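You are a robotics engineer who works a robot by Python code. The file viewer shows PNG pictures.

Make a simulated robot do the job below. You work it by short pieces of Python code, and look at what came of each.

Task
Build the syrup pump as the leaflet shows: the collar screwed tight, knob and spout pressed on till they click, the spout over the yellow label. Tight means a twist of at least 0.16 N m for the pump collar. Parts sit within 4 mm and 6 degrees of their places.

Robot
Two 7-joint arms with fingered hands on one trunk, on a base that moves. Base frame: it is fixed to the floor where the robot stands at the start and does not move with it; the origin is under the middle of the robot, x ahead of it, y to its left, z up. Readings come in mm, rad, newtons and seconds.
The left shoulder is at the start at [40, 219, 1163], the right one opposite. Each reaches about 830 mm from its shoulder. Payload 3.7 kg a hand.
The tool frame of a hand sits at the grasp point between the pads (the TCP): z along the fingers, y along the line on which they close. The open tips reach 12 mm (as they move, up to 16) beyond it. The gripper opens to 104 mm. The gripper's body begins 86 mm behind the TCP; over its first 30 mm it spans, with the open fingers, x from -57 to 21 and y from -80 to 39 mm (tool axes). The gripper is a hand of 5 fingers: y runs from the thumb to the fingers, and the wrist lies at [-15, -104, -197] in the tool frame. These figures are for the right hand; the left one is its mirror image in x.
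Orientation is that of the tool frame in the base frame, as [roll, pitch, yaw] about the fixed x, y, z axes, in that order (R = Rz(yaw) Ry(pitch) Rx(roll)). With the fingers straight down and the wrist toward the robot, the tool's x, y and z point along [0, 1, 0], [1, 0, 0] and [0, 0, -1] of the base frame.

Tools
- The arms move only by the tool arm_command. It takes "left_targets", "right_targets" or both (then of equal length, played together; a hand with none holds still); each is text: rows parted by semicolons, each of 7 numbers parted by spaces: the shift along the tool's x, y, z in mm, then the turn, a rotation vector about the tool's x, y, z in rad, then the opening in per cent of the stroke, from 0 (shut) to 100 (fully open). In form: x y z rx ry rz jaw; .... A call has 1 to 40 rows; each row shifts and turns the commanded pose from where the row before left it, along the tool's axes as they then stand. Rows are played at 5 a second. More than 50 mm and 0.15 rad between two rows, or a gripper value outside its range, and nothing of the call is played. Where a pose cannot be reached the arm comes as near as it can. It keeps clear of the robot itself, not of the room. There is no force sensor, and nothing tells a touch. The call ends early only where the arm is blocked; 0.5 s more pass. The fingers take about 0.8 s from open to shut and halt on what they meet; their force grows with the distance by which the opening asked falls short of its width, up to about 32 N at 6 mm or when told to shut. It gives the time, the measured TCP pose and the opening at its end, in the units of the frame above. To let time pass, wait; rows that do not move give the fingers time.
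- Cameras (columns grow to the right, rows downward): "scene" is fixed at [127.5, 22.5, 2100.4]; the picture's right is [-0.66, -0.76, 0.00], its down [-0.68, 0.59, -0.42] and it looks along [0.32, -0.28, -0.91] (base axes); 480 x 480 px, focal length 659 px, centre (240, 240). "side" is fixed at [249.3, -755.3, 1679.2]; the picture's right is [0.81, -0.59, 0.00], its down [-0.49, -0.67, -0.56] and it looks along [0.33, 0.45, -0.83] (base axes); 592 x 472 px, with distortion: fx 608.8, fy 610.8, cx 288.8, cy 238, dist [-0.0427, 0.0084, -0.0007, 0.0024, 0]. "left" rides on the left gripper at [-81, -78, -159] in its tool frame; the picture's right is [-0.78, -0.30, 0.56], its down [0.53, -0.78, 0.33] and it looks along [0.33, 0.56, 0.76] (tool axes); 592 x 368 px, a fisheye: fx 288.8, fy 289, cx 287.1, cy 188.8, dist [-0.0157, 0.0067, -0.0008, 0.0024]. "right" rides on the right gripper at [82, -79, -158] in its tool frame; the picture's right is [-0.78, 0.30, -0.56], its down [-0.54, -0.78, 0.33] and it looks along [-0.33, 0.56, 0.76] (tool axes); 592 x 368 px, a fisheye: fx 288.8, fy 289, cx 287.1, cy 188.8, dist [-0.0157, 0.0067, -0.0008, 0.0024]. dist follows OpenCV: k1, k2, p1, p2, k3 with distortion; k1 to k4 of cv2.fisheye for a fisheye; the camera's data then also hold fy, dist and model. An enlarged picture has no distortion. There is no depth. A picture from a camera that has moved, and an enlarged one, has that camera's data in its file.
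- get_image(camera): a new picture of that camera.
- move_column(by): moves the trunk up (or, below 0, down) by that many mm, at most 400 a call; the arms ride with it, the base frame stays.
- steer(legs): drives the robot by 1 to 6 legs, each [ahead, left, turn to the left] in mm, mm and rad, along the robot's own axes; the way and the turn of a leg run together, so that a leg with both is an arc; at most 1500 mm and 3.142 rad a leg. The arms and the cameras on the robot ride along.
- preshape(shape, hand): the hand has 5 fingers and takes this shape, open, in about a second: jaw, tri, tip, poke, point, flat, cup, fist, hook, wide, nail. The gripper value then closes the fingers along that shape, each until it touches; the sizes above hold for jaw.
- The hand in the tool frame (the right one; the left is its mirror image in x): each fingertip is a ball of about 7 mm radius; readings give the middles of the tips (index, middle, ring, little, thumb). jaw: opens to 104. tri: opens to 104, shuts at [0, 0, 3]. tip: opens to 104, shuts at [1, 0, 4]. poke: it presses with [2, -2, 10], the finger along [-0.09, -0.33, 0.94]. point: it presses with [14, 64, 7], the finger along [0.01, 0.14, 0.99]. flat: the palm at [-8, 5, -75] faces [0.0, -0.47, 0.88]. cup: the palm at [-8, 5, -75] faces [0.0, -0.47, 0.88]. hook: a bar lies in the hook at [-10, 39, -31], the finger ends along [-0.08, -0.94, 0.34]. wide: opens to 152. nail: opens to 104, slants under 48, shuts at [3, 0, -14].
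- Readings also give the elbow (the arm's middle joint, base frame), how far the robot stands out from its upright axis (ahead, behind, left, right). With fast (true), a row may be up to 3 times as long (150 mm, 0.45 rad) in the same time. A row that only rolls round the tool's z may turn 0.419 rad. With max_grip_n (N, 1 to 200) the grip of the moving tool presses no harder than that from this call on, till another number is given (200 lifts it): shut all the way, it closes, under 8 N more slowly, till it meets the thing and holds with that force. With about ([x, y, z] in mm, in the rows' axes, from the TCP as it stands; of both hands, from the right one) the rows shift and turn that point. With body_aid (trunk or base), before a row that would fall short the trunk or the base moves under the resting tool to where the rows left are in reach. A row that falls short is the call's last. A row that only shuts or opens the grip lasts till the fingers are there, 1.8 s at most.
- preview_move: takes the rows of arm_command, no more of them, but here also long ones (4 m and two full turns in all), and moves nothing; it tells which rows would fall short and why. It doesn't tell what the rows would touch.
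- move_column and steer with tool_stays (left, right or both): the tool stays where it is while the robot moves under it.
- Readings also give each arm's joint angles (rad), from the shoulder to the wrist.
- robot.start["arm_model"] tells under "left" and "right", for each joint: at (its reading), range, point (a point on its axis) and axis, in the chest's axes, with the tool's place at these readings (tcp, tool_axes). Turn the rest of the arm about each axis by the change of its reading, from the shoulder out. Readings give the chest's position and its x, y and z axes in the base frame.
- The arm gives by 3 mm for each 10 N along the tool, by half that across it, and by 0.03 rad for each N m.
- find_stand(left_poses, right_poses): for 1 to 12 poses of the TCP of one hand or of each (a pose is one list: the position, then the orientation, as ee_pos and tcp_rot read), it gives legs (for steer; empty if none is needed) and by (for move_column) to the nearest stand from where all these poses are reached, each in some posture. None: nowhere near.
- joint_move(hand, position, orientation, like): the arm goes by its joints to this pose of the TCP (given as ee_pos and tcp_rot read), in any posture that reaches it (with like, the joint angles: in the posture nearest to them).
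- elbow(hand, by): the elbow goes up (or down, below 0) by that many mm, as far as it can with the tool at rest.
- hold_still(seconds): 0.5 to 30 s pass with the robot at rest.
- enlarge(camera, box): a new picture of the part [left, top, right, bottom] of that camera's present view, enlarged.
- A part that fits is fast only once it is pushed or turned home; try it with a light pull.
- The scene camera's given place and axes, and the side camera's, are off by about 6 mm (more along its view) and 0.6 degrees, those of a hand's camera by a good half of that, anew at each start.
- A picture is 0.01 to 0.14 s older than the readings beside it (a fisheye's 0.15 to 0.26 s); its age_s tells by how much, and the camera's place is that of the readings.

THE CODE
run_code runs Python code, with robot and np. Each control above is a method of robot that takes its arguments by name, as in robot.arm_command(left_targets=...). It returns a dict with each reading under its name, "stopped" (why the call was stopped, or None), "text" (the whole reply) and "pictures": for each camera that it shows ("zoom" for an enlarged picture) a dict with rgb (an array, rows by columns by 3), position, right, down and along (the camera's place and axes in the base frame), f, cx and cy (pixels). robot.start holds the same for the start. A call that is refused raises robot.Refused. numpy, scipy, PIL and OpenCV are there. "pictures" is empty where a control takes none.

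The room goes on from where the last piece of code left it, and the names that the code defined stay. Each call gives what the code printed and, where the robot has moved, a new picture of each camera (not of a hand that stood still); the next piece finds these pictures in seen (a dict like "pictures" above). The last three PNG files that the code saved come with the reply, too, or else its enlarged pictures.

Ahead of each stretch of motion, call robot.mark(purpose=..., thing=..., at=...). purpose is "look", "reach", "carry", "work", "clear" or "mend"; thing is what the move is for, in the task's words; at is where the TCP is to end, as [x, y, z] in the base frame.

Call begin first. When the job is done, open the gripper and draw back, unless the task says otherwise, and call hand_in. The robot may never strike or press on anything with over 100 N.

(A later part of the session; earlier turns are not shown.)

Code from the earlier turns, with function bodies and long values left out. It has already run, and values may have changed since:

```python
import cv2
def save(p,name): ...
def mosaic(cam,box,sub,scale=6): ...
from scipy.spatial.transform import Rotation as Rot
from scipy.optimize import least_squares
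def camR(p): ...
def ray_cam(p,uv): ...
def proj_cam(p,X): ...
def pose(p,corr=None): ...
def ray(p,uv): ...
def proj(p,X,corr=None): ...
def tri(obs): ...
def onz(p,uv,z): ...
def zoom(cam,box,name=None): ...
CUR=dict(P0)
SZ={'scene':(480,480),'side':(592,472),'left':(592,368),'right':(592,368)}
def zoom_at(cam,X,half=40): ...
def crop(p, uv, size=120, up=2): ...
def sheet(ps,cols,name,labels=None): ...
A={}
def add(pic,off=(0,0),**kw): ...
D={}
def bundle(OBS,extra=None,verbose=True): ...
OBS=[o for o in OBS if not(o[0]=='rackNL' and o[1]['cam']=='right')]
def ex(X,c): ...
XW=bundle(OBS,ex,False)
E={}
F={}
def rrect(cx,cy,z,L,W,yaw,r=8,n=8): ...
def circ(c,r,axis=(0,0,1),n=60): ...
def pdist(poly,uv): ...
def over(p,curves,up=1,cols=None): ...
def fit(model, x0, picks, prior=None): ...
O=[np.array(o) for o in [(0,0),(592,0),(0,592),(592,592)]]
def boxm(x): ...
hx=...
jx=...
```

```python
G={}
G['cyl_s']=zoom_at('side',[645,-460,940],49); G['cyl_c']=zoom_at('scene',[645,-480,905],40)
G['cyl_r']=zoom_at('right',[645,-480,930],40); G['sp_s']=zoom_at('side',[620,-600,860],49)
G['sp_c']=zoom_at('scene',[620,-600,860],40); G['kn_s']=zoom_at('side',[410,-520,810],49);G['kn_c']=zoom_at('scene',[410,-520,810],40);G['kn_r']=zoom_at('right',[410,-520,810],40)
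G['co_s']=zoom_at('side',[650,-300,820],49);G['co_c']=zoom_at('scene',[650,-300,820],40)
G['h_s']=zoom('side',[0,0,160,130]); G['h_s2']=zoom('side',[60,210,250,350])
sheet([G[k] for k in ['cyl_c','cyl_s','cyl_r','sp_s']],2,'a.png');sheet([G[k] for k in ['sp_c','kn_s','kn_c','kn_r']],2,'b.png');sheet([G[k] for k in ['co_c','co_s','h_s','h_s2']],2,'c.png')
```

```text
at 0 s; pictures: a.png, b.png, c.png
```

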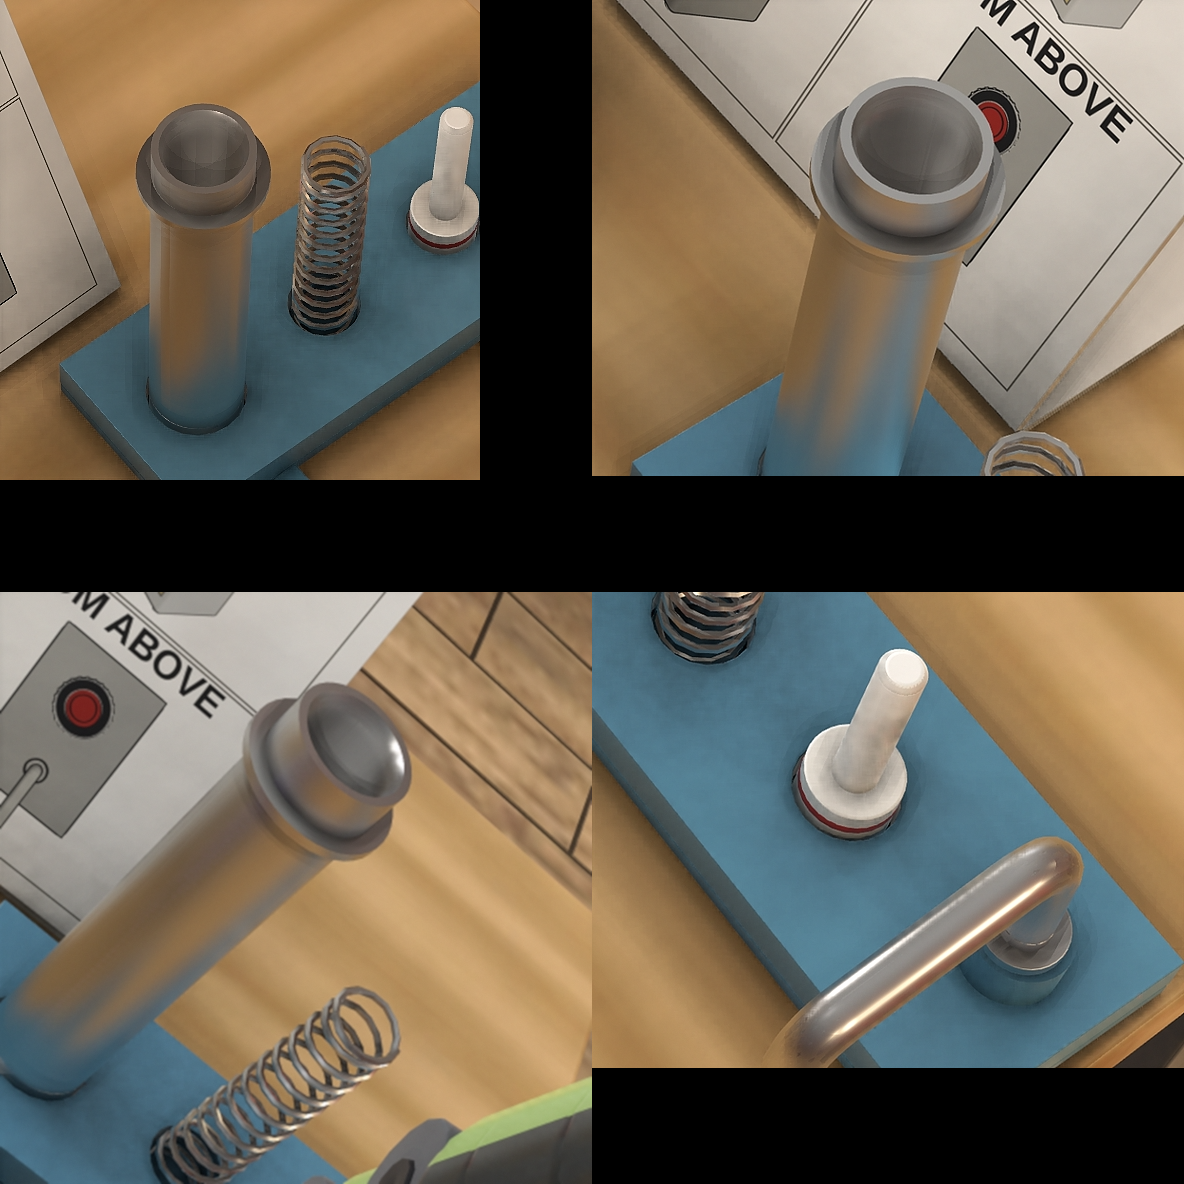

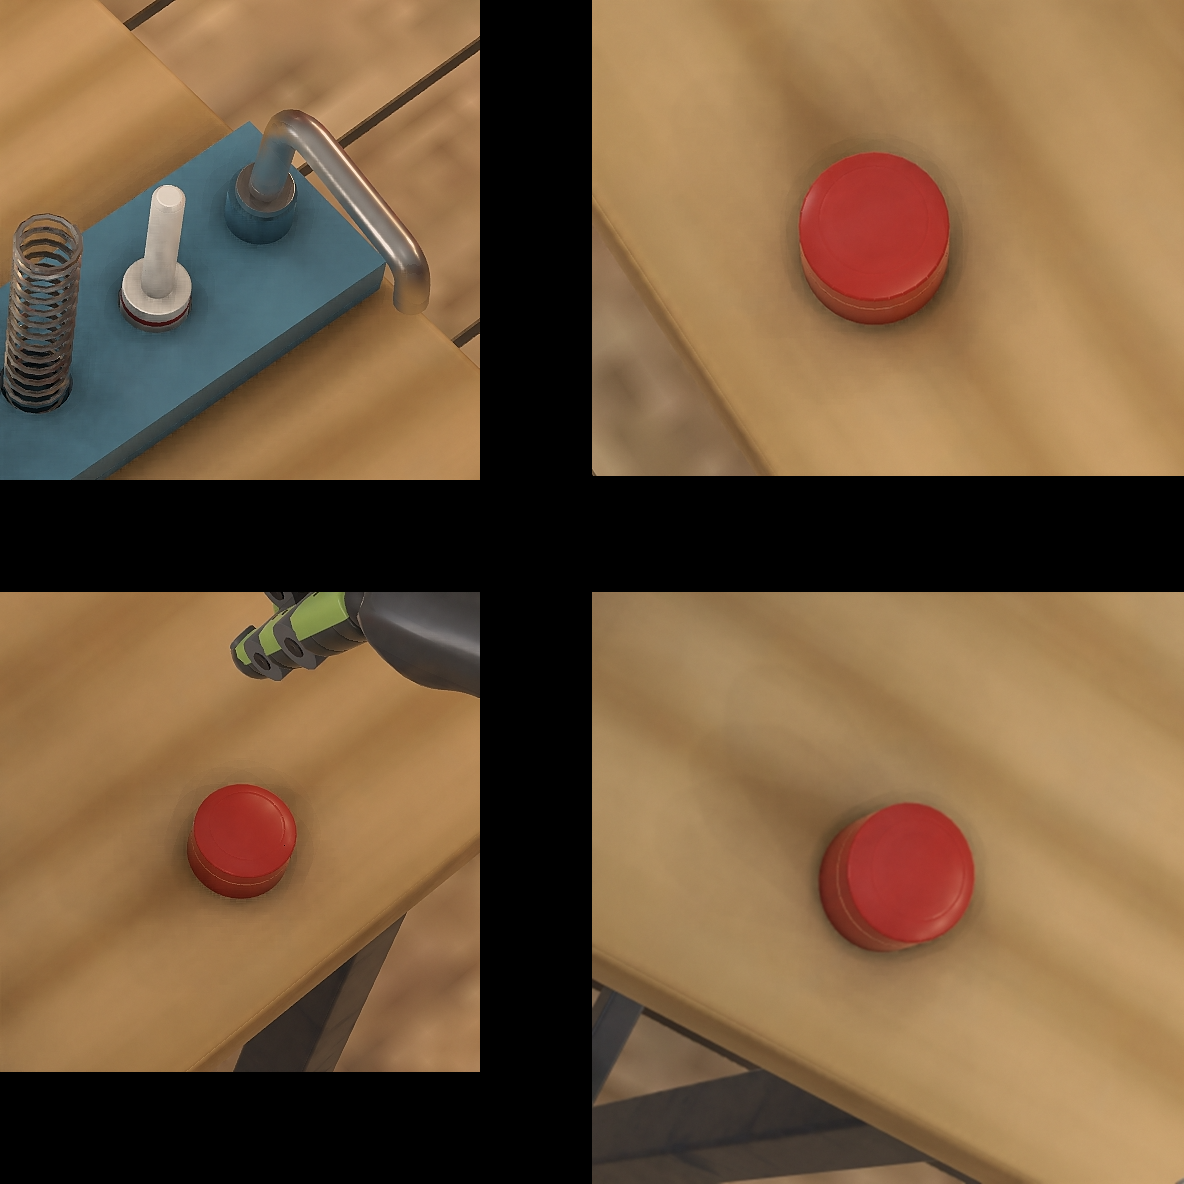

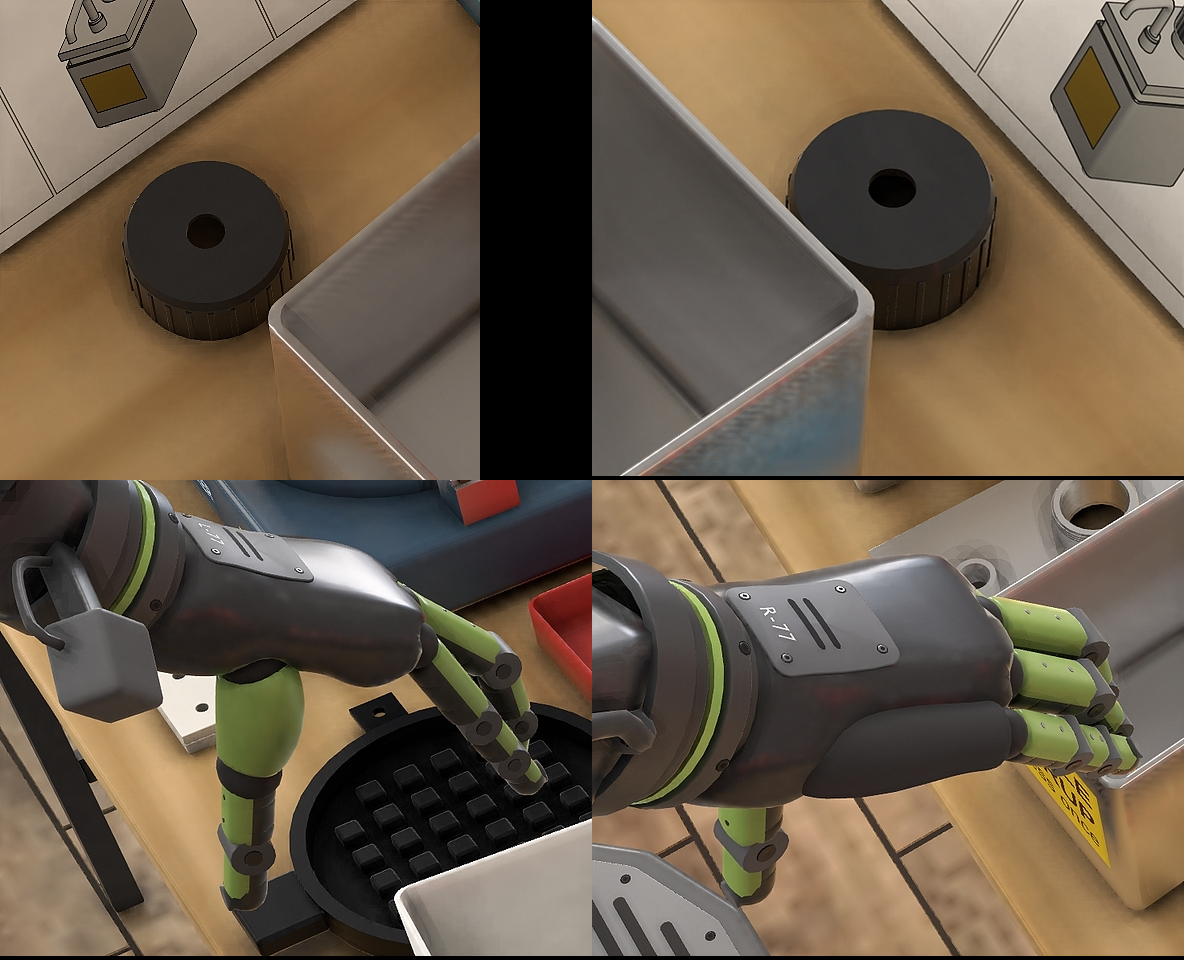

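```python
def fitc(x0,picks):
    return fit(lambda x:[circ(x[:3],x[3])],x0,[(p,0,u,o) for p,u,o in picks])
M={}
M['cyl_top']=fitc([645,-460,985,19],[(G['cyl_c'],[(151,151),(255,151),(203,104),(203,198)],O[0]),(G['cyl_s'],[(839,138),(995,143),(917,78),(916,204)],O[1]),(G['cyl_r'],[(330,682),(411,768),(380,807),(299,716)],O[2])])
M['cyl_in']=fitc([645,-460,985,15],[(G['cyl_c'],[(160,149),(247,149),(203,111),(203,187)],O[0]),(G['cyl_s'],[(851,139),(983,143),(917,88),(916,194)],O[1])])
M['cyl_fl']=fitc([645,-460,970,24],[(G['cyl_c'],[(135,172),(271,172),(203,228)],O[0]),(G['cyl_s'],[(811,172),(1005,182),(908,255)],O[1]),(G['cyl_r'],[(250,730),(355,854),(290,815)],O[2])])
M['cyl_hole']=fitc([645,-460,817,20],[(G['cyl_c'],[(147,395),(246,395),(196,435)],O[0]),(A['side'],[(962,140),(1103,150),(1033,199)],O[1]),(A['right'],[(266,775),(325,832),(285,815)],O[2])])
M['spr_top']=fitc([640,-520,915,13],[(G['cyl_c'],[(302,165),(371,165),(336,136),(336,198)],O[0]),(G['cyl_s'],[(984,470),(1030,431),(1082,470)],O[1]),(G['cyl_r'],[(350,985),(401,1040),(385,1067),(332,1010)],O[2])])
M['spr_hole']=fitc([640,-520,817,14],[(G['cyl_c'],[(289,306),(360,306),(324,335)],O[0]),(G['sp_s'],[(652,617),(705,664),(756,625)],O[3]),(A['right'],[(407,885),(440,920),(420,912)],O[2])])
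M['pis_top']=fitc([640,-580,890,6],[(G['cyl_c'],[(440,122),(473,122),(456,107)],O[0]),(G['sp_s'],[(881,670),(928,673),(905,649),(903,694)],O[3])])
M['pis_head']=fitc([640,-580,830,14],[(G['sp_c'],[(123,286),(191,286),(156,316)],O[0]),(G['sp_s'],[(802,772),(907,777),(853,822),(840,726)],O[3])])
M['spout_fl']=fitc([630,-640,840,12],[(G['sp_c'],[(236,187),(296,187),(266,212)],O[0]),(G['sp_s'],[(985,935),(1072,933),(1028,971)],O[3])])
M['knob_top']=fitc([410,-520,822,18],[(G['kn_s'],[(800,226),(949,226),(875,152),(875,301)],O[1]),(G['kn_c'],[(193,830),(297,830),(243,784),(243,877)],O[2]),(G['kn_r'],[(848,872),(974,872),(908,802),(912,942)],O[3])])
M['knob_bot']=fitc([410,-520,800,18],[(G['kn_s'],[(800,252),(875,324),(949,252)],O[1]),(G['kn_c'],[(187,850),(240,898)],O[2]),(G['kn_r'],[(819,882),(880,951)],O[3])])
M['col_top']=fitc([650,-300,835,29],[(G['co_c'],[(126,232),(287,232),(208,161),(205,304)],O[0]),(G['co_s'],[(791,190),(992,190),(890,109),(892,269)],O[1])])
M['col_hole']=fitc([650,-300,835,7],[(G['co_c'],[(187,231),(225,231),(206,214),(206,249)],O[0]),(G['co_s'],[(868,188),(916,188),(892,169),(892,208)],O[1])])
M['col_bot']=fitc([650,-300,800,30],[(G['co_c'],[(127,275),(205,341),(150,320)],O[0]),(G['co_s'],[(900,330),(990,262),(960,311)],O[1])])
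M['neck']=fitc([522,-176,838,25],[(D['left'],[(715,794),(830,794),(772,746),(772,842)],O[3]),(D['right'],[(297,796),(391,802),(342,767),(345,830)],O[2]),(D['side'],[(924,215),(993,159),(1063,212)],O[1])])
M['neck_in']=fitc([522,-176,838,20],[(D['left'],[(727,794),(816,794),(772,755),(772,832)],O[3]),(D['right'],[(306,797),(382,801),(342,773),(345,823)],O[2]),(D['side'],[(938,213),(993,169),(1049,212)],O[1])])
M['boss']=fitc([444,-174,827,12],[(D['left'],[(839,941),(905,941),(872,913),(872,970)],O[3]),(D['right'],[(219,886),(275,890),(246,867),(247,908)],O[2])])
M['boss_in']=fitc([444,-174,827,8],[(D['left'],[(849,941),(895,941),(872,921),(872,962)],O[3]),(D['right'],[(228,886),(266,889),(246,873),(247,901)],O[2])])
for k in M: print(k,M[k])
print(tri([(G['sp_c'],(249,121)),(G['sp_s'],(1182-592,963-592))]))
```

```text
fit [645.688, -460.688, 982.177, 17.775] res [ 0.6 -3.5 -1.3  4.7  0.9  0.6 -1.5  0.1  0.   1.4 -0.4 -3.4]
fit [646.084, -460.507, 981.204, 14.903] res [-1.1 -1.6  0.1 -0.1  1.6  1.1 -0.4 -0.2]
fit [645.493, -460.64, 969.126, 22.682] res [ 1.8 -1.2  0.5  0.1 -0.7  2.2 -0.8  0.6 -6. ]
fit [645.654, -460.795, 819.071, 18.833] res [-1.8 -0.4  0.9  0.3  0.7  0.   0.2 -1.2 -0. ]
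fit [642.064, -521.085, 914.037, 12.275] res [-0.  -0.8 -0.1  2.9 -2.2  0.2 -1.6  2.   0.5  2.9 -0.3]
fit [642.02, -521.486, 818.191, 13.455] res [-0.5 -0.5 -0.5  0.5 -0.1  0.4 -0.2 -0.4  1.8]
fit [639.457, -578.81, 887.46, 5.843] res [ 0.5  0.1  0.8 -0.7 -1.6  0.2  0.6]
fit [638.677, -578.826, 828.412, 13.067] res [-0.2 -1.4 -1.6  0.7  0.1  0.5  0.1]
fit [640.096, -634.995, 838.196, 10.852] res [ 2.   0.5 -0.7 -0.3 -0.8  0.4]
fit [408.103, -518.428, 818.323, 18.033] res [-0.  -1.2 -0.2  0.8  1.2  0.7  0.4 -0.2 -0.5 -0.6  0.5 -0.4]
fit [407.948, -518.295, 800.516, 18.183] res [ 0.4  0.6 -0.1 -0.  -0.4  0.2 -1. ]
fit [657.68, -291.275, 827.513, 28.613] res [-0.4  0.9 -2.2  1.  -0.3  1.8  0.  -2.1]
fit [657.999, -291.29, 827.211, 6.872] res [-0.9  0.4 -1.2  1.6 -0.7  0.9  0.6 -0.5]
fit [658.619, -291.13, 797.773, 30.278] res [-0.5  0.4  0.2 -1.7  0.   1. ]
fit [522.696, -176.174, 838.329, 24.483] res [ 1.4  1.2 -0.3 -0.1 -0.3 -0.2 -0.3 -3.3  0.1 -0.4  0. ]
fit [522.765, -175.973, 838.556, 19.508] res [-0.4 -0.   0.1  0.2  0.9  0.1 -0.2 -2.9  0.  -0.2  0.3]
fit [444.424, -173.897, 827.829, 12.469] res [-0.3 -0.3  0.5 -0.1 -0.1 -0.6  0.5  2.1]
fit [444.239, -173.946, 828.018, 8.704] res [-0.2 -0.3  1.1  0.3 -0.5 -1.1  0.3  0.9]
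cyl_top [ 645.7 -460.7  982.2   17.8]
cyl_in [ 646.1 -460.5  981.2   14.9]
cyl_fl [ 645.5 -460.6  969.1   22.7]
cyl_hole [ 645.7 -460.8  819.1   18.8]
spr_top [ 642.1 -521.1  914.    12.3]
spr_hole [ 642.  -521.5  818.2   13.5]
pis_top [ 639.5 -578.8  887.5    5.8]
pis_head [ 638.7 -578.8  828.4   13.1]
spout_fl [ 640.1 -635.   838.2   10.9]
knob_top [ 408.1 -518.4  818.3   18. ]
knob_bot [ 407.9 -518.3  800.5   18.2]
col_top [ 657.7 -291.3  827.5   28.6]
col_hole [ 658.  -291.3  827.2    6.9]
col_bot [ 658.6 -291.1  797.8   30.3]
neck [ 522.7 -176.2  838.3   24.5]
neck_in [ 522.8 -176.   838.6   19.5]
boss [ 444.4 -173.9  827.8   12.5]
boss_in [ 444.2 -173.9  828.     8.7]
(array([ 674.4, -661.3,  818.4]), [0.7, 0.7])
at 0 s; pictures: none, as the robot has not moved
```

```python
S=robot.start
def TCP(h,r=None):
    r=r or S; return np.array(r[h+'_ee_pos'],float),Rot.from_euler('xyz',r[h+'_tcp_rot']).as_matrix()
def tips(h,r=None):
    r=r or S; p,R=TCP(h,r); return p+np.array(r[h+'_fingertips'])@R.T
def sph(p,X,r=7):
    o,_=pose(p); return circ(X,r,np.array(X)-o,30)
def showtips(p,hs=('left','right'),r=None):
    return over(p,[sph(p,X) for h in hs for X in tips(h,r)])
G['h_c']=zoom('scene',[345,180,425,260]); G['h_r']=zoom('right',[220,140,380,350]);G['h_l']=zoom('left',[220,140,400,350])
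sheet([showtips(G[k]) for k in ['h_s','h_s2','h_c']]+[showtips(F['scene'])],2,'a.png')
sheet([showtips(G[k]) for k in ['h_r','h_l']],2,'b.png')
AM=S['arm_model']
def FK(h,q,full=False):
    m=AM[h]; R=np.eye(3); t=np.zeros(3); pts=[];axs=[]
    for i in range(7):
        a=np.array(m['axis'][i]);a/=np.linalg.norm(a);p=np.array(m['point'][i])
        pts.append(R@p+t);axs.append(R@a)
        Ri=Rot.from_rotvec(a*(q[i]-m['at'][i])).as_matrix(); t=R@(p-Ri@p)+t; R=R@Ri
    T=np.array(m['tool_axes']).T; U,_,V=np.linalg.svd(T); T=U@V
    out=(R@np.array(m['tcp'])+t,R@T)
    return out+(np.array(pts),np.array(axs)) if full else out
for h in ['left','right']:
    p,R,pts,axs=FK(h,S[h+'_joint angles'],True); print(p+S['chest position'],(pts-p)@R, (axs@R)[-1].round(2).tolist())
def Rdown(psi):  # psi: direction of tool y in base, 0 = ahead
    return Rot.from_euler('xyz',[np.pi,0,np.pi/2+psi]).as_matrix()
print(Rdown(0))
```

```text
[ 419.   -70.1 1086.7] [[ 221.2 -379.   -76.7]
 [ 289.7 -379.1  -76.7]
 [ 300.1 -287.7 -101.4]
 [ 304.8  -73.3 -162.3]
 [ 210.2  -70.5 -177.4]
 [  15.  -104.5 -197.2]
 [  15.1  -71.4 -153.4]] [0.0, -0.6, -0.8]
[ 319.  -430.2 1128.5] [[ 280.2 -278.9  -35.5]
 [ 211.7 -278.9  -35.4]
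 [ 122.4 -269.5   -3.8]
 [ -90.2 -236.1   54. ]
 [ -78.5 -188.8  -28.4]
 [ -14.9 -104.5 -197.2]
 [ -15.   -71.4 -153.3]] [0.0, 0.6, 0.8]
[[ 0.  1.  0.]
 [ 1. -0. -0.]
 [ 0.  0. -1.]]
at 0 s; pictures: a.png, b.png
```

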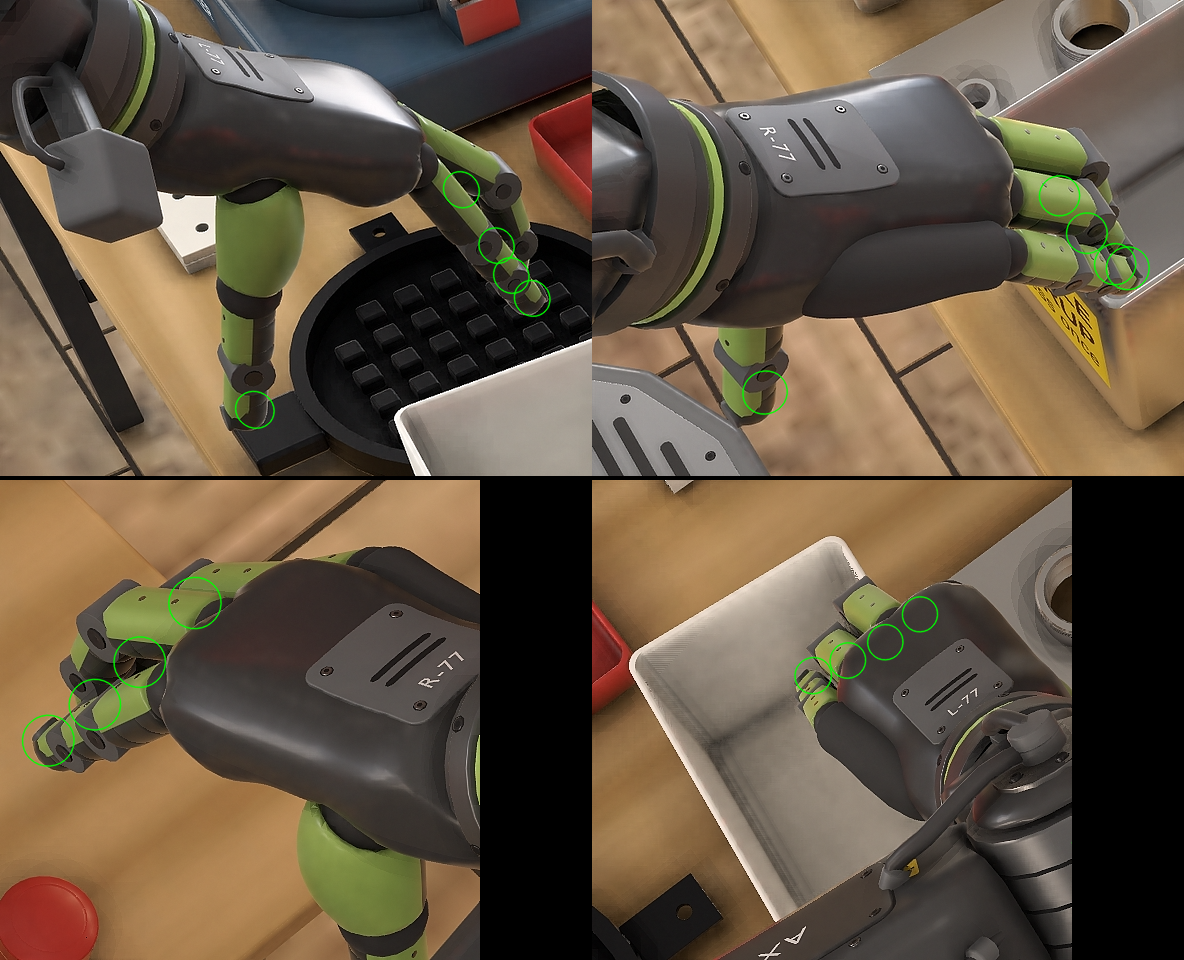

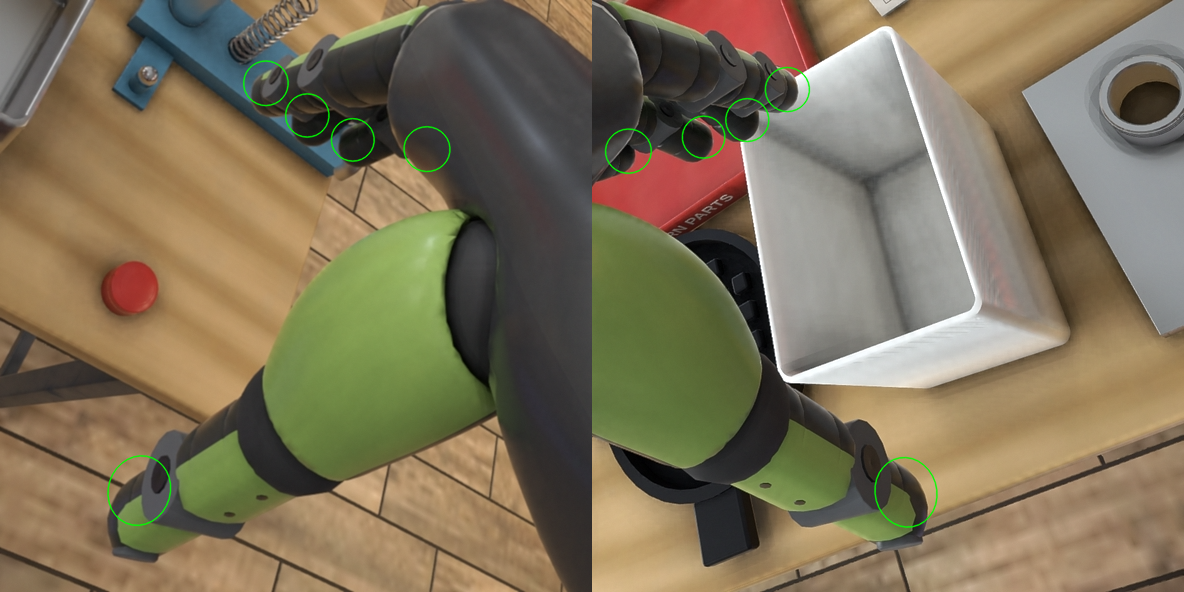

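```python
from scipy.spatial.transform import Slerp
def eul(R): return Rot.from_matrix(R).as_euler('xyz').tolist()
CMD={h:TCP(h) for h in ['left','right']}
CMD={h:(CMD[h][0],Rdown(0)) for h in CMD}
JAW={'left':100.,'right':100.}
LOG=[]
def mkpath(h,wps,v=32,w=0.11,blend=35,nmin=2,start=None,vend=None):
    """wps: list of (pos,R or None,jaw or None); smooth path w/ rounded corners, eased ends"""
    p0,R0=start or CMD[h]; P=[np.array(p0,float)];Rs=[R0];J=[JAW[h]]
    for wp in wps:
        wp=list(wp)+[None]*(3-len(wp)); P.append(np.array(wp[0],float)); Rs.append(Rs[-1] if wp[1] is None else wp[1]); J.append(J[-1] if wp[2] is None else wp[2])
    P=np.array(P); seg=[max(np.linalg.norm(P[i+1]-P[i])/v,Rot.from_matrix(Rs[i].T@Rs[i+1]).magnitude()/w,1e-3) for i in range(len(P)-1)]
    T=np.r_[0,np.cumsum(seg)]; sl=Slerp(T,Rot.from_matrix(Rs))
    def lin(t): return np.array([np.interp(t,T,P[:,k]) for k in range(3)])
    def pos(t):
        for i in range(1,len(P)-1):
            b0=min(blend/max(np.linalg.norm(P[i]-P[i-1]),1e-6),.5)*seg[i-1]; b1=min(blend/max(np.linalg.norm(P[i+1]-P[i]),1e-6),.5)*seg[i]
            if T[i]-b0<t<T[i]+b1:
                s=(t-T[i]+b0)/(b0+b1); return (1-s)**2*lin(T[i]-b0)+2*s*(1-s)*P[i]+s*s*lin(T[i]+b1)
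        return lin(t)
    n=max(nmin,int(np.ceil(T[-1]+1.5)))
    wts=np.array([min(1,(i+.7)/2,(n-1-i+.5)/2.5) for i in range(n)]); ts=np.cumsum(wts)/wts.sum()*T[-1]; ts[-1]=T[-1]
    return [(pos(t),sl(min(t,T[-1])).as_matrix(),float(np.interp(t,T,J))) for t in ts]
def rows(h,path,start=None):
    p,R=start or CMD[h]; out=[]
    for q,Q,j in path:
        d=R.T@(q-p); rv=Rot.from_matrix(R.T@Q).as_rotvec(); out.append(' '.join(f'{x:.3f}' for x in d)+' '+' '.join(f'{x:.5f}' for x in rv)+f' {j:.2f}'); p,R=q,Q
    return '; '.join(out)
def psi_of(R): return np.degrees(np.arctan2(R[1,1],R[0,1]))
def report(r,hs=('left','right')):
    global S; S=r
    for h in hs:
        p,R=TCP(h,r); e=p-CMD[h][0]; er=Rot.from_matrix(R@CMD[h][1].T).as_rotvec()
        print(f"{h} t={r['time_s']} p={p} psi={psi_of(R):.1f} err={e} rerr(deg)={np.degrees(er).round(2).tolist()} grip={r[h+'_grip_width']} q={np.round(r[h+'_joint angles'],2).tolist()} elbow={r[h+'_elbow']}")
    if r.get('stopped'): print('STOPPED',r['stopped'],r['text'])
def play(left=None,right=None,**kw):
    pa={h:p for h,p in (('left',left),('right',right)) if p}
    n=max(len(p) for p in pa.values())
    for h in pa: pa[h]=pa[h]+[pa[h][-1]]*(n-len(pa[h]))
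    for i in range(0,n,40):
        r=robot.arm_command(**{h+'_targets':rows(h,p[i:i+40]) for h,p in pa.items()},**kw)
        for h,p in pa.items(): q=p[i:i+40][-1]; CMD[h]=(q[0],q[1]); JAW[h]=q[2]
        LOG.append(r)
        if r.get('stopped'): break
    report(r,list(pa)); return r
def prev(h,path):
    r=robot.preview_move(**{h+'_targets':rows(h,path[:40])}); return r['text']
def snap():
    for c in SZ:
        r=robot.get_image(camera=c); CUR[c]=dict(r['pictures'][c],cam=c)
    return r
rad=np.radians
def ps(p,psi): return list(map(float,p))+eul(Rdown(rad(psi)))
L=[ps((492,-322,945),-88),ps((492,-322,1100),-88),ps((523,-176,828),-30),ps((522,-320,975),-30),ps((658,-291,815),-95),ps((522,-320,1000),-100),ps((522,-320,1000),20),ps((522,-320,1100),0)]
Rr=[ps((646,-461,975),20),ps((522,-320,1175),40),ps((559,-456,828),45),ps((642,-521,900),20),ps((639,-579,870),0),ps((408,-518,810),0),ps((620,-635,880),0),ps((522,-320,1050),40)]
r=robot.find_stand(left_poses=L,right_poses=Rr); print(r['text'])
print(prev('left',mkpath('left',[((511,-23,1000),Rdown(rad(-97.3))),((511,-23,942),)])))
```

```text
legs: [[225.0, -75.0, 0.0], [0.0, 0.0, -0.262]]
by: 0.0
every row is in reach
left fingertips at the last pose, as now bent (base frame): [[497.0, -79.0, 940.0], [514.0, -82.0, 939.0], [531.0, -85.0, 943.0], [546.0, -84.0, 962.0], [518.0, 36.0, 941.0]]
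at 0 s; pictures: scene, side
```

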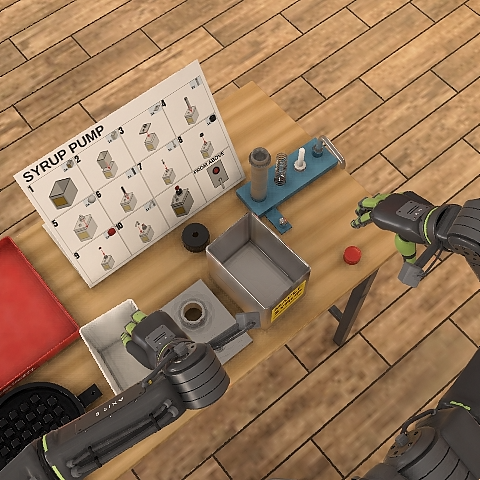

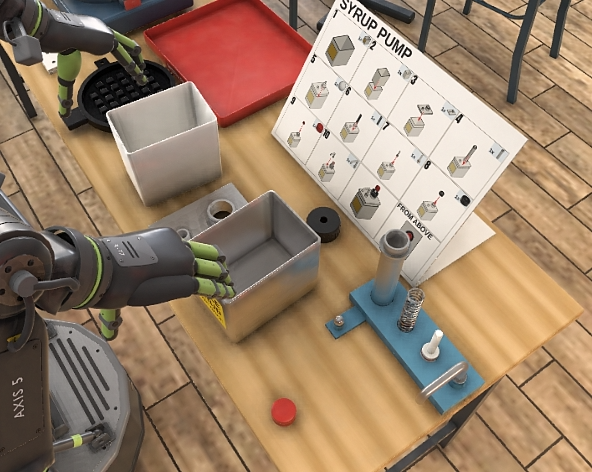

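```python
def IK(h,p,R,chest,q0,yaw=0,it=60):
    Rc=Rot.from_euler('z',yaw).as_matrix(); p=Rc.T@(np.array(p)-chest); R=Rc.T@R
    rg=np.array(AM[h]['range']); q=np.array(q0,float); mid=rg.mean(1); hw=(rg[:,1]-rg[:,0])/2
    for k in range(it):
        t,Q,pts,axs=FK(h,q,True); e=np.r_[(p-t)/300,Rot.from_matrix(R@Q.T).as_rotvec()]
        J=np.vstack([np.cross(axs,t-pts).T/300,axs.T]); Ji=J.T@np.linalg.inv(J@J.T+1e-4*np.eye(6))
        u=(q-mid)/hw; g=-u**7*0.3*(k<it-8)
        dq=Ji@e+(np.eye(7)-np.linalg.pinv(J)@J)@g; dq*=min(1,0.4/max(np.abs(dq).max(),1e-9)); q=np.clip(q+dq,rg[:,0],rg[:,1])
    return q,np.linalg.norm(e[:3])*300+np.linalg.norm(e[3:])*300,pts[3]@Rc.T+chest
def test(chest,h,poses,yaw=0):
    for P in poses:
        q,e,el=IK(h,P[:3],Rot.from_euler('xyz',P[3:]).as_matrix(),np.array(chest),AM[h]['at'],yaw)
        print(h,P[:3],round(psi_of(Rot.from_euler('xyz',P[3:]).as_matrix())),'err',round(e,1),q.round(2).tolist(),el)
for ch in [(100,-300,1162)]:
    test(ch,'left',L); test(ch,'right',Rr)
    test(ch,'left',[ps((522,-320,1000),a) for a in range(-200,100,20)])
    test(ch,'right',[ps((522,-320,1000),a) for a in range(-100,200,20)])
```

```text
left [492.0, -322.0, 945.0] -88 err 0.0 [1.39, 0.52, -1.43, 1.89, 1.57, -1.04, -0.22] [ 419.4   62.7 1114.7]
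left [492.0, -322.0, 1100.0] -88 err 0.0 [1.65, 0.46, -1.23, 1.79, 1.84, -1.29, -0.16] [ 429.1   46.8 1192.5]
left [523.0, -176.0, 828.0] -30 err 0.0 [1.1, 0.9, -1.52, 2.12, 0.66, -1.0, 0.89] [ 328.9  157.7 1066.5]
left [522.0, -320.0, 975.0] -30 err 0.0 [1.61, 0.44, -1.58, 2.06, 1.02, -1.28, 1.19] [ 433.8   38.7 1174.4]
left [658.0, -291.0, 815.0] -95 err 0.0 [1.18, 0.19, -1.26, 0.83, 1.73, -1.19, -1.2] [ 432.3  -38.4 1047.7]
left [522.0, -320.0, 1000.0] -100 err 0.0 [1.44, 0.44, -1.29, 1.66, 1.81, -1.25, -0.56] [ 432.5   38.4 1130.4]
left [522.0, -320.0, 1000.0] 20 err 0.0 [2.02, 0.1, -1.88, 1.91, 1.36, -1.53, 2.14] [ 426.7  -65.1 1295.5]
left [522.0, -320.0, 1100.0] 0 err 0.0 [2.16, 0.26, -1.71, 1.92, 1.46, -1.44, 1.66] [ 399.2  -14.2 1332.3]
right [646.0, -461.0, 975.0] 20 err 0.0 [1.21, 0.76, -1.05, 1.78, 1.02, -1.33, 0.56] [ 368.3 -722.5 1087.2]
right [522.0, -320.0, 1175.0] 40 err 8.0 [-0.79, 2.57, 1.33, 1.87, 1.89, -1.03, 0.63] [ 337.1 -672.5 1356. ]
right [559.0, -456.0, 828.0] 45 err 0.0 [0.52, 0.73, -0.64, 1.92, 0.94, -1.19, -0.05] [ 273.  -719.9  959.3]
right [642.0, -521.0, 900.0] 20 err 0.0 [0.85, 0.82, -0.78, 1.76, 0.92, -1.24, 0.35] [ 319.2 -738.3 1024.7]
right [639.0, -579.0, 870.0] 0 err 0.0 [0.7, 0.85, -0.69, 1.78, 0.7, -1.28, 0.63] [ 291.6 -747.2 1007. ]
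right [408.0, -518.0, 810.0] 0 err 0.1 [-0.29, 0.63, -0.23, 2.51, 0.16, -1.45, 0.63] [  83.4 -701.2  910.4]
right [620.0, -635.0, 880.0] 0 err 0.0 [0.58, 0.97, -0.52, 1.81, 0.8, -1.25, 0.52] [ 256.  -772.2 1015.4]
right [522.0, -320.0, 1050.0] 40 err 0.0 [1.62, 0.61, -1.33, 2.08, 1.28, -1.33, 0.8] [ 409.4 -681.6 1181.9]
left [522.0, -320.0, 1000.0] 160 err 160.2 [2.1, -0.37, -2.57, 0.92, 2.86, -1.81, 3.0] [ 398.8 -204.2 1294.1]
left [522.0, -320.0, 1000.0] -180 err 0.0 [1.7, -0.0, -1.68, 1.02, 2.3, -1.88, -2.05] [ 453.4  -98.1 1200.4]
left [522.0, -320.0, 1000.0] -160 err 0.0 [1.62, 0.12, -1.53, 1.14, 2.23, -1.74, -1.69] [ 455.4  -59.9 1177.7]
left [522.0, -320.0, 1000.0] -140 err 0.0 [1.53, 0.24, -1.39, 1.3, 2.12, -1.59, -1.33] [ 451.3  -22.8 1152.4]
left [522.0, -320.0, 1000.0] -120 err 0.0 [1.46, 0.34, -1.29, 1.48, 1.97, -1.43, -0.96] [ 442.5    9.9 1133. ]
left [522.0, -320.0, 1000.0] -100 err 0.0 [1.44, 0.44, -1.29, 1.66, 1.81, -1.25, -0.56] [ 432.5   38.4 1130.4]
left [522.0, -320.0, 1000.0] -80 err 0.0 [1.49, 0.51, -1.36, 1.82, 1.61, -1.11, -0.1] [ 424.9   58.4 1144.2]
left [522.0, -320.0, 1000.0] -60 err 0.0 [1.55, 0.52, -1.43, 1.95, 1.35, -1.11, 0.43] [ 423.3   62.7 1158.6]
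left [522.0, -320.0, 1000.0] -40 err 0.0 [1.62, 0.48, -1.51, 2.04, 1.14, -1.22, 0.94] [ 428.6   50.6 1178.8]
left [522.0, -320.0, 1000.0] -20 err 0.0 [1.76, 0.39, -1.64, 2.06, 1.09, -1.35, 1.41] [ 434.7   22.6 1217.8]
left [522.0, -320.0, 1000.0] 0 err 0.0 [1.91, 0.25, -1.78, 2.01, 1.18, -1.45, 1.82] [ 434.1  -19.4 1263.1]
left [522.0, -320.0, 1000.0] 20 err 0.0 [2.02, 0.1, -1.88, 1.91, 1.36, -1.53, 2.14] [ 426.7  -65.1 1295.5]
left [522.0, -320.0, 1000.0] 40 err 0.0 [2.09, -0.03, -1.95, 1.76, 1.58, -1.59, 2.38] [ 417.1 -106.2 1312.6]
left [522.0, -320.0, 1000.0] 60 err 0.0 [2.12, -0.14, -2.02, 1.59, 1.81, -1.65, 2.57] [ 408.9 -139.5 1317.4]
left [522.0, -320.0, 1000.0] 80 err 0.0 [2.12, -0.22, -2.1, 1.41, 2.02, -1.72, 2.75] [ 404.8 -164.  1312.9]
right [522.0, -320.0, 1000.0] -100 err 290.6 [-1.15, 2.57, 1.23, 1.64, 1.97, -1.84, 3.0] [ 393.5 -673.3 1269.8]
right [522.0, -320.0, 1000.0] -80 err 326.1 [-1.15, 2.57, 1.32, 1.76, 1.78, -1.91, 2.99] [ 393.  -672.8 1271.5]
right [522.0, -320.0, 1000.0] -60 err 298.0 [-1.15, 2.57, 1.34, 1.89, 1.59, -1.87, 2.73] [ 392.9 -672.7 1271.9]
right [522.0, -320.0, 1000.0] -40 err 253.6 [-1.15, 2.57, 1.34, 2.0, 1.42, -1.78, 2.45] [ 392.9 -672.7 1272.1]
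right [522.0, -320.0, 1000.0] -20 err 192.7 [-1.15, 2.57, 1.33, 2.09, 1.27, -1.62, 2.14] [ 392.9 -672.7 1271.9]
right [522.0, -320.0, 1000.0] 0 err 0.0 [1.88, 0.41, -1.76, 2.12, 1.14, -1.47, 1.76] [ 424.8 -623.5 1250.5]
right [522.0, -320.0, 1000.0] 20 err 0.0 [1.67, 0.54, -1.55, 2.15, 1.06, -1.4, 1.31] [ 419.2 -663.  1190.9]
right [522.0, -320.0, 1000.0] 40 err 0.0 [1.45, 0.61, -1.31, 2.11, 1.12, -1.32, 0.8] [ 408.3 -682.2 1135.3]
right [522.0, -320.0, 1000.0] 60 err 0.0 [1.32, 0.62, -1.16, 2.02, 1.31, -1.27, 0.3] [ 401.9 -684.9 1105.9]
right [522.0, -320.0, 1000.0] 80 err 0.0 [1.3, 0.59, -1.12, 1.88, 1.55, -1.28, -0.17] [ 404.9 -677.9 1099.8]
right [522.0, -320.0, 1000.0] 100 err 0.0 [1.35, 0.54, -1.16, 1.72, 1.79, -1.35, -0.61] [ 415.3 -662.9 1108.9]
right [522.0, -320.0, 1000.0] 120 err 0.0 [1.43, 0.46, -1.26, 1.55, 1.99, -1.47, -1.0] [ 429.1 -640.5 1128.6]
right [522.0, -320.0, 1000.0] 140 err 0.0 [1.53, 0.36, -1.39, 1.39, 2.14, -1.61, -1.37] [ 441.8 -611.2 1154.7]
right [522.0, -320.0, 1000.0] 160 err 0.0 [1.63, 0.25, -1.55, 1.25, 2.26, -1.74, -1.72] [ 450.  -576.6 1182.4]
right [522.0, -320.0, 1000.0] 180 err 0.0 [1.72, 0.14, -1.71, 1.16, 2.31, -1.86, -2.07] [ 452.3 -541.  1207.6]
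at 0 s; pictures: none, as the robot has not moved
```

```python
robot.mark(purpose='reach',thing='jar',at=[511,-23,942])
r=robot.preshape(shape='wide',hand='left'); print(r['left_fingertips'],r['left_grip_width']); S=r
Rj=Rdown(-np.pi/2-0.128)
r=play(left=mkpath('left',[((505,-26,1030),Rdown(rad(-85)),92),((511.4-4,-23.2+.5,985),Rj,88)]))
print(r['left_fingertips'], r['chest position'], r['robot x, y, heading'])
```

```text
[[-6.1, 80.7, -13.1], [10.7, 81.8, -12.0], [28.1, 79.9, -13.3], [43.9, 73.8, -33.8], [-0.5, -83.5, -14.0]] 149.8
left t=5.4 p=[507.3 -23.2 986.1] psi=-97.3 err=[-0.1 -0.5  1.1] rerr(deg)=[-0.02, 0.12, 0.0] grip=133.6 q=[1.43, 0.31, -1.26, 1.27, 1.81, -1.32, -0.79] elbow=[347.2, 298.3, 1127.1]
[[-5.6, 73.4, -6.0], [11.0, 73.7, -6.0], [26.7, 74.2, -8.8], [44.2, 69.9, -28.6], [1.3, -73.9, -6.5]] [2.3, -2.2, 1164.5] [0.0, 1.7, 0.003]
at 5 s; pictures: scene, left, side
```

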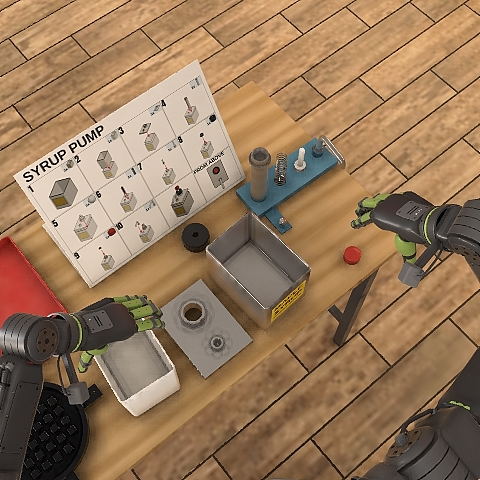

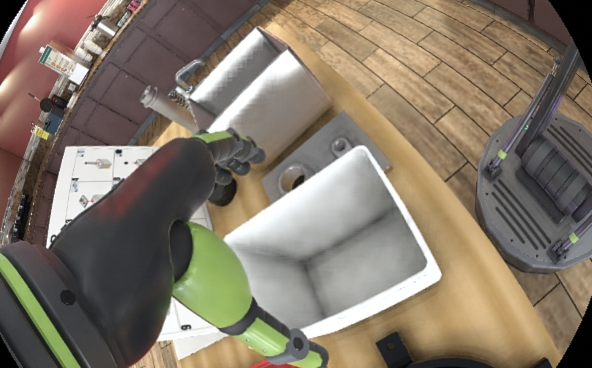

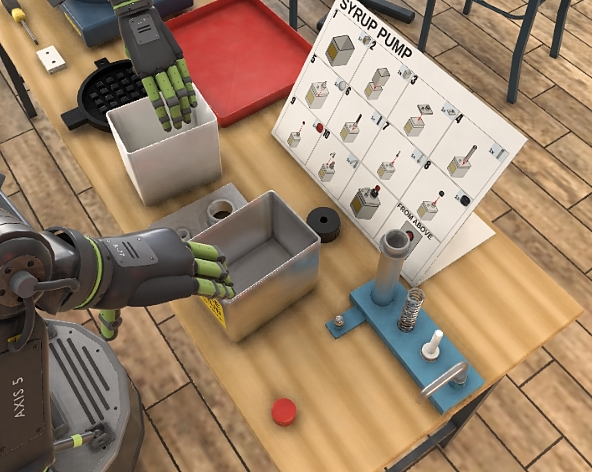

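```python
snap(); S1=S
pl,Rl=TCP('left')
H={}
H['s']=zoom_at('side',pl+Rl@[10,20,-70],60); H['c']=zoom_at('scene',pl+Rl@[10,0,-60],50)
H['l1']=zoom('left',[250,100,400,230]); H['l2']=zoom('left',[270,130,460,368])
sheet([showtips(H['c'],['left']),showtips(H['s'],['left']),over(H['l1'],boxm(jx)[:1]+[XW[k] for k in ['lidFL','lidFR','lidNL','lidNR']]+[circ(M[k][:3],M[k][3]) for k in ['neck','boss']]),showtips(over(H['l2'],boxm(jx)[:1]),['left'])],2,'a.png')
```

```text
at 5 s; pictures: a.png
```

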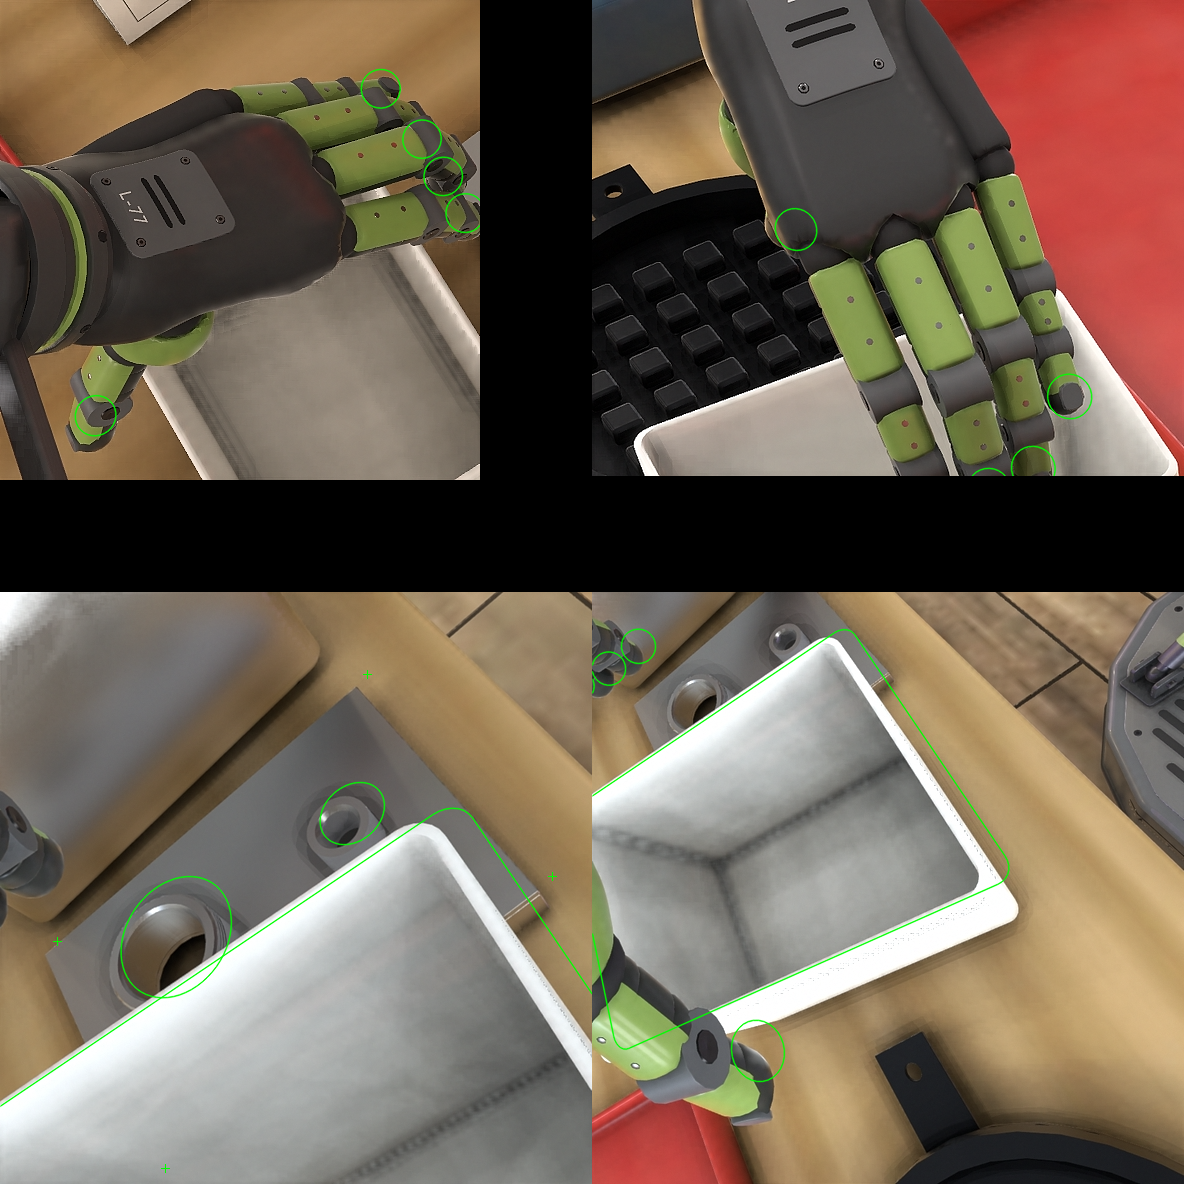

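```python
H['l3']=zoom('left',[50,135,170,255]); H['l4']=zoom('left',[130,250,260,368]);H['c2']=zoom_at('scene',[470,-130,830],62); H['s2']=zoom_at('side',pl+Rl@[10,-10,-120],50)
ks=[k for k in XW if k[0]=='g' or k.startswith('leaf')]
sheet([over(H['l3'],[XW[k] for k in ks]),over(H['l4'],[XW[k] for k in ks]),H['c2'],H['s2']],2,'a.png')
print({k:proj(H['l3'],XW[k]) for k in ks}); print({k:proj(H['l4'],XW[k]) for k in ks})
```

```text
{'g10': array([586. , 523.4]), 'g12': array([547.9, 235.5]), 'g4': array([166.1, 230.3]), 'g6': array([362.6, 559.3]), 'g7': array([370.4, 375.4]), 'g8': array([371.7, 229.8]), 'gBL': array([812.4, 689.4]), 'gBR': array([665.2, 138.1]), 'gR1': array([374.7, 122.1]), 'gR2': array([531.8, 130.3]), 'gTL': array([  3.7, 924.3]), 'gTR': array([192.3, 111.6]), 'leafBL': array([835.2, 701.5]), 'leafBR': array([672.9, 132.2]), 'leafTL': array([-160.3, 1012.3]), 'leafTR': array([123.3, 101.3])}
{'g10': array([268.9,  82.4]), 'g12': array([ 227.2, -232.3]), 'g4': array([-190.3, -238.1]), 'g6': array([ 24.7, 121.6]), 'g7': array([ 33.1, -79.4]), 'g8': array([  34.6, -238.7]), 'gBL': array([516.4, 263.9]), 'gBR': array([ 355.5, -338.8]), 'gR1': array([  37.9, -356.4]), 'gR2': array([ 209.7, -347.4]), 'gTL': array([-367.9,  520.8]), 'gTR': array([-161.6, -367.8]), 'leafBL': array([541.4, 277.1]), 'leafBR': array([ 363.9, -345.4]), 'leafTL': array([-547.2,  617. ]), 'leafTR': array([-237. , -379.1])}
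at 5 s; pictures: a.png
```

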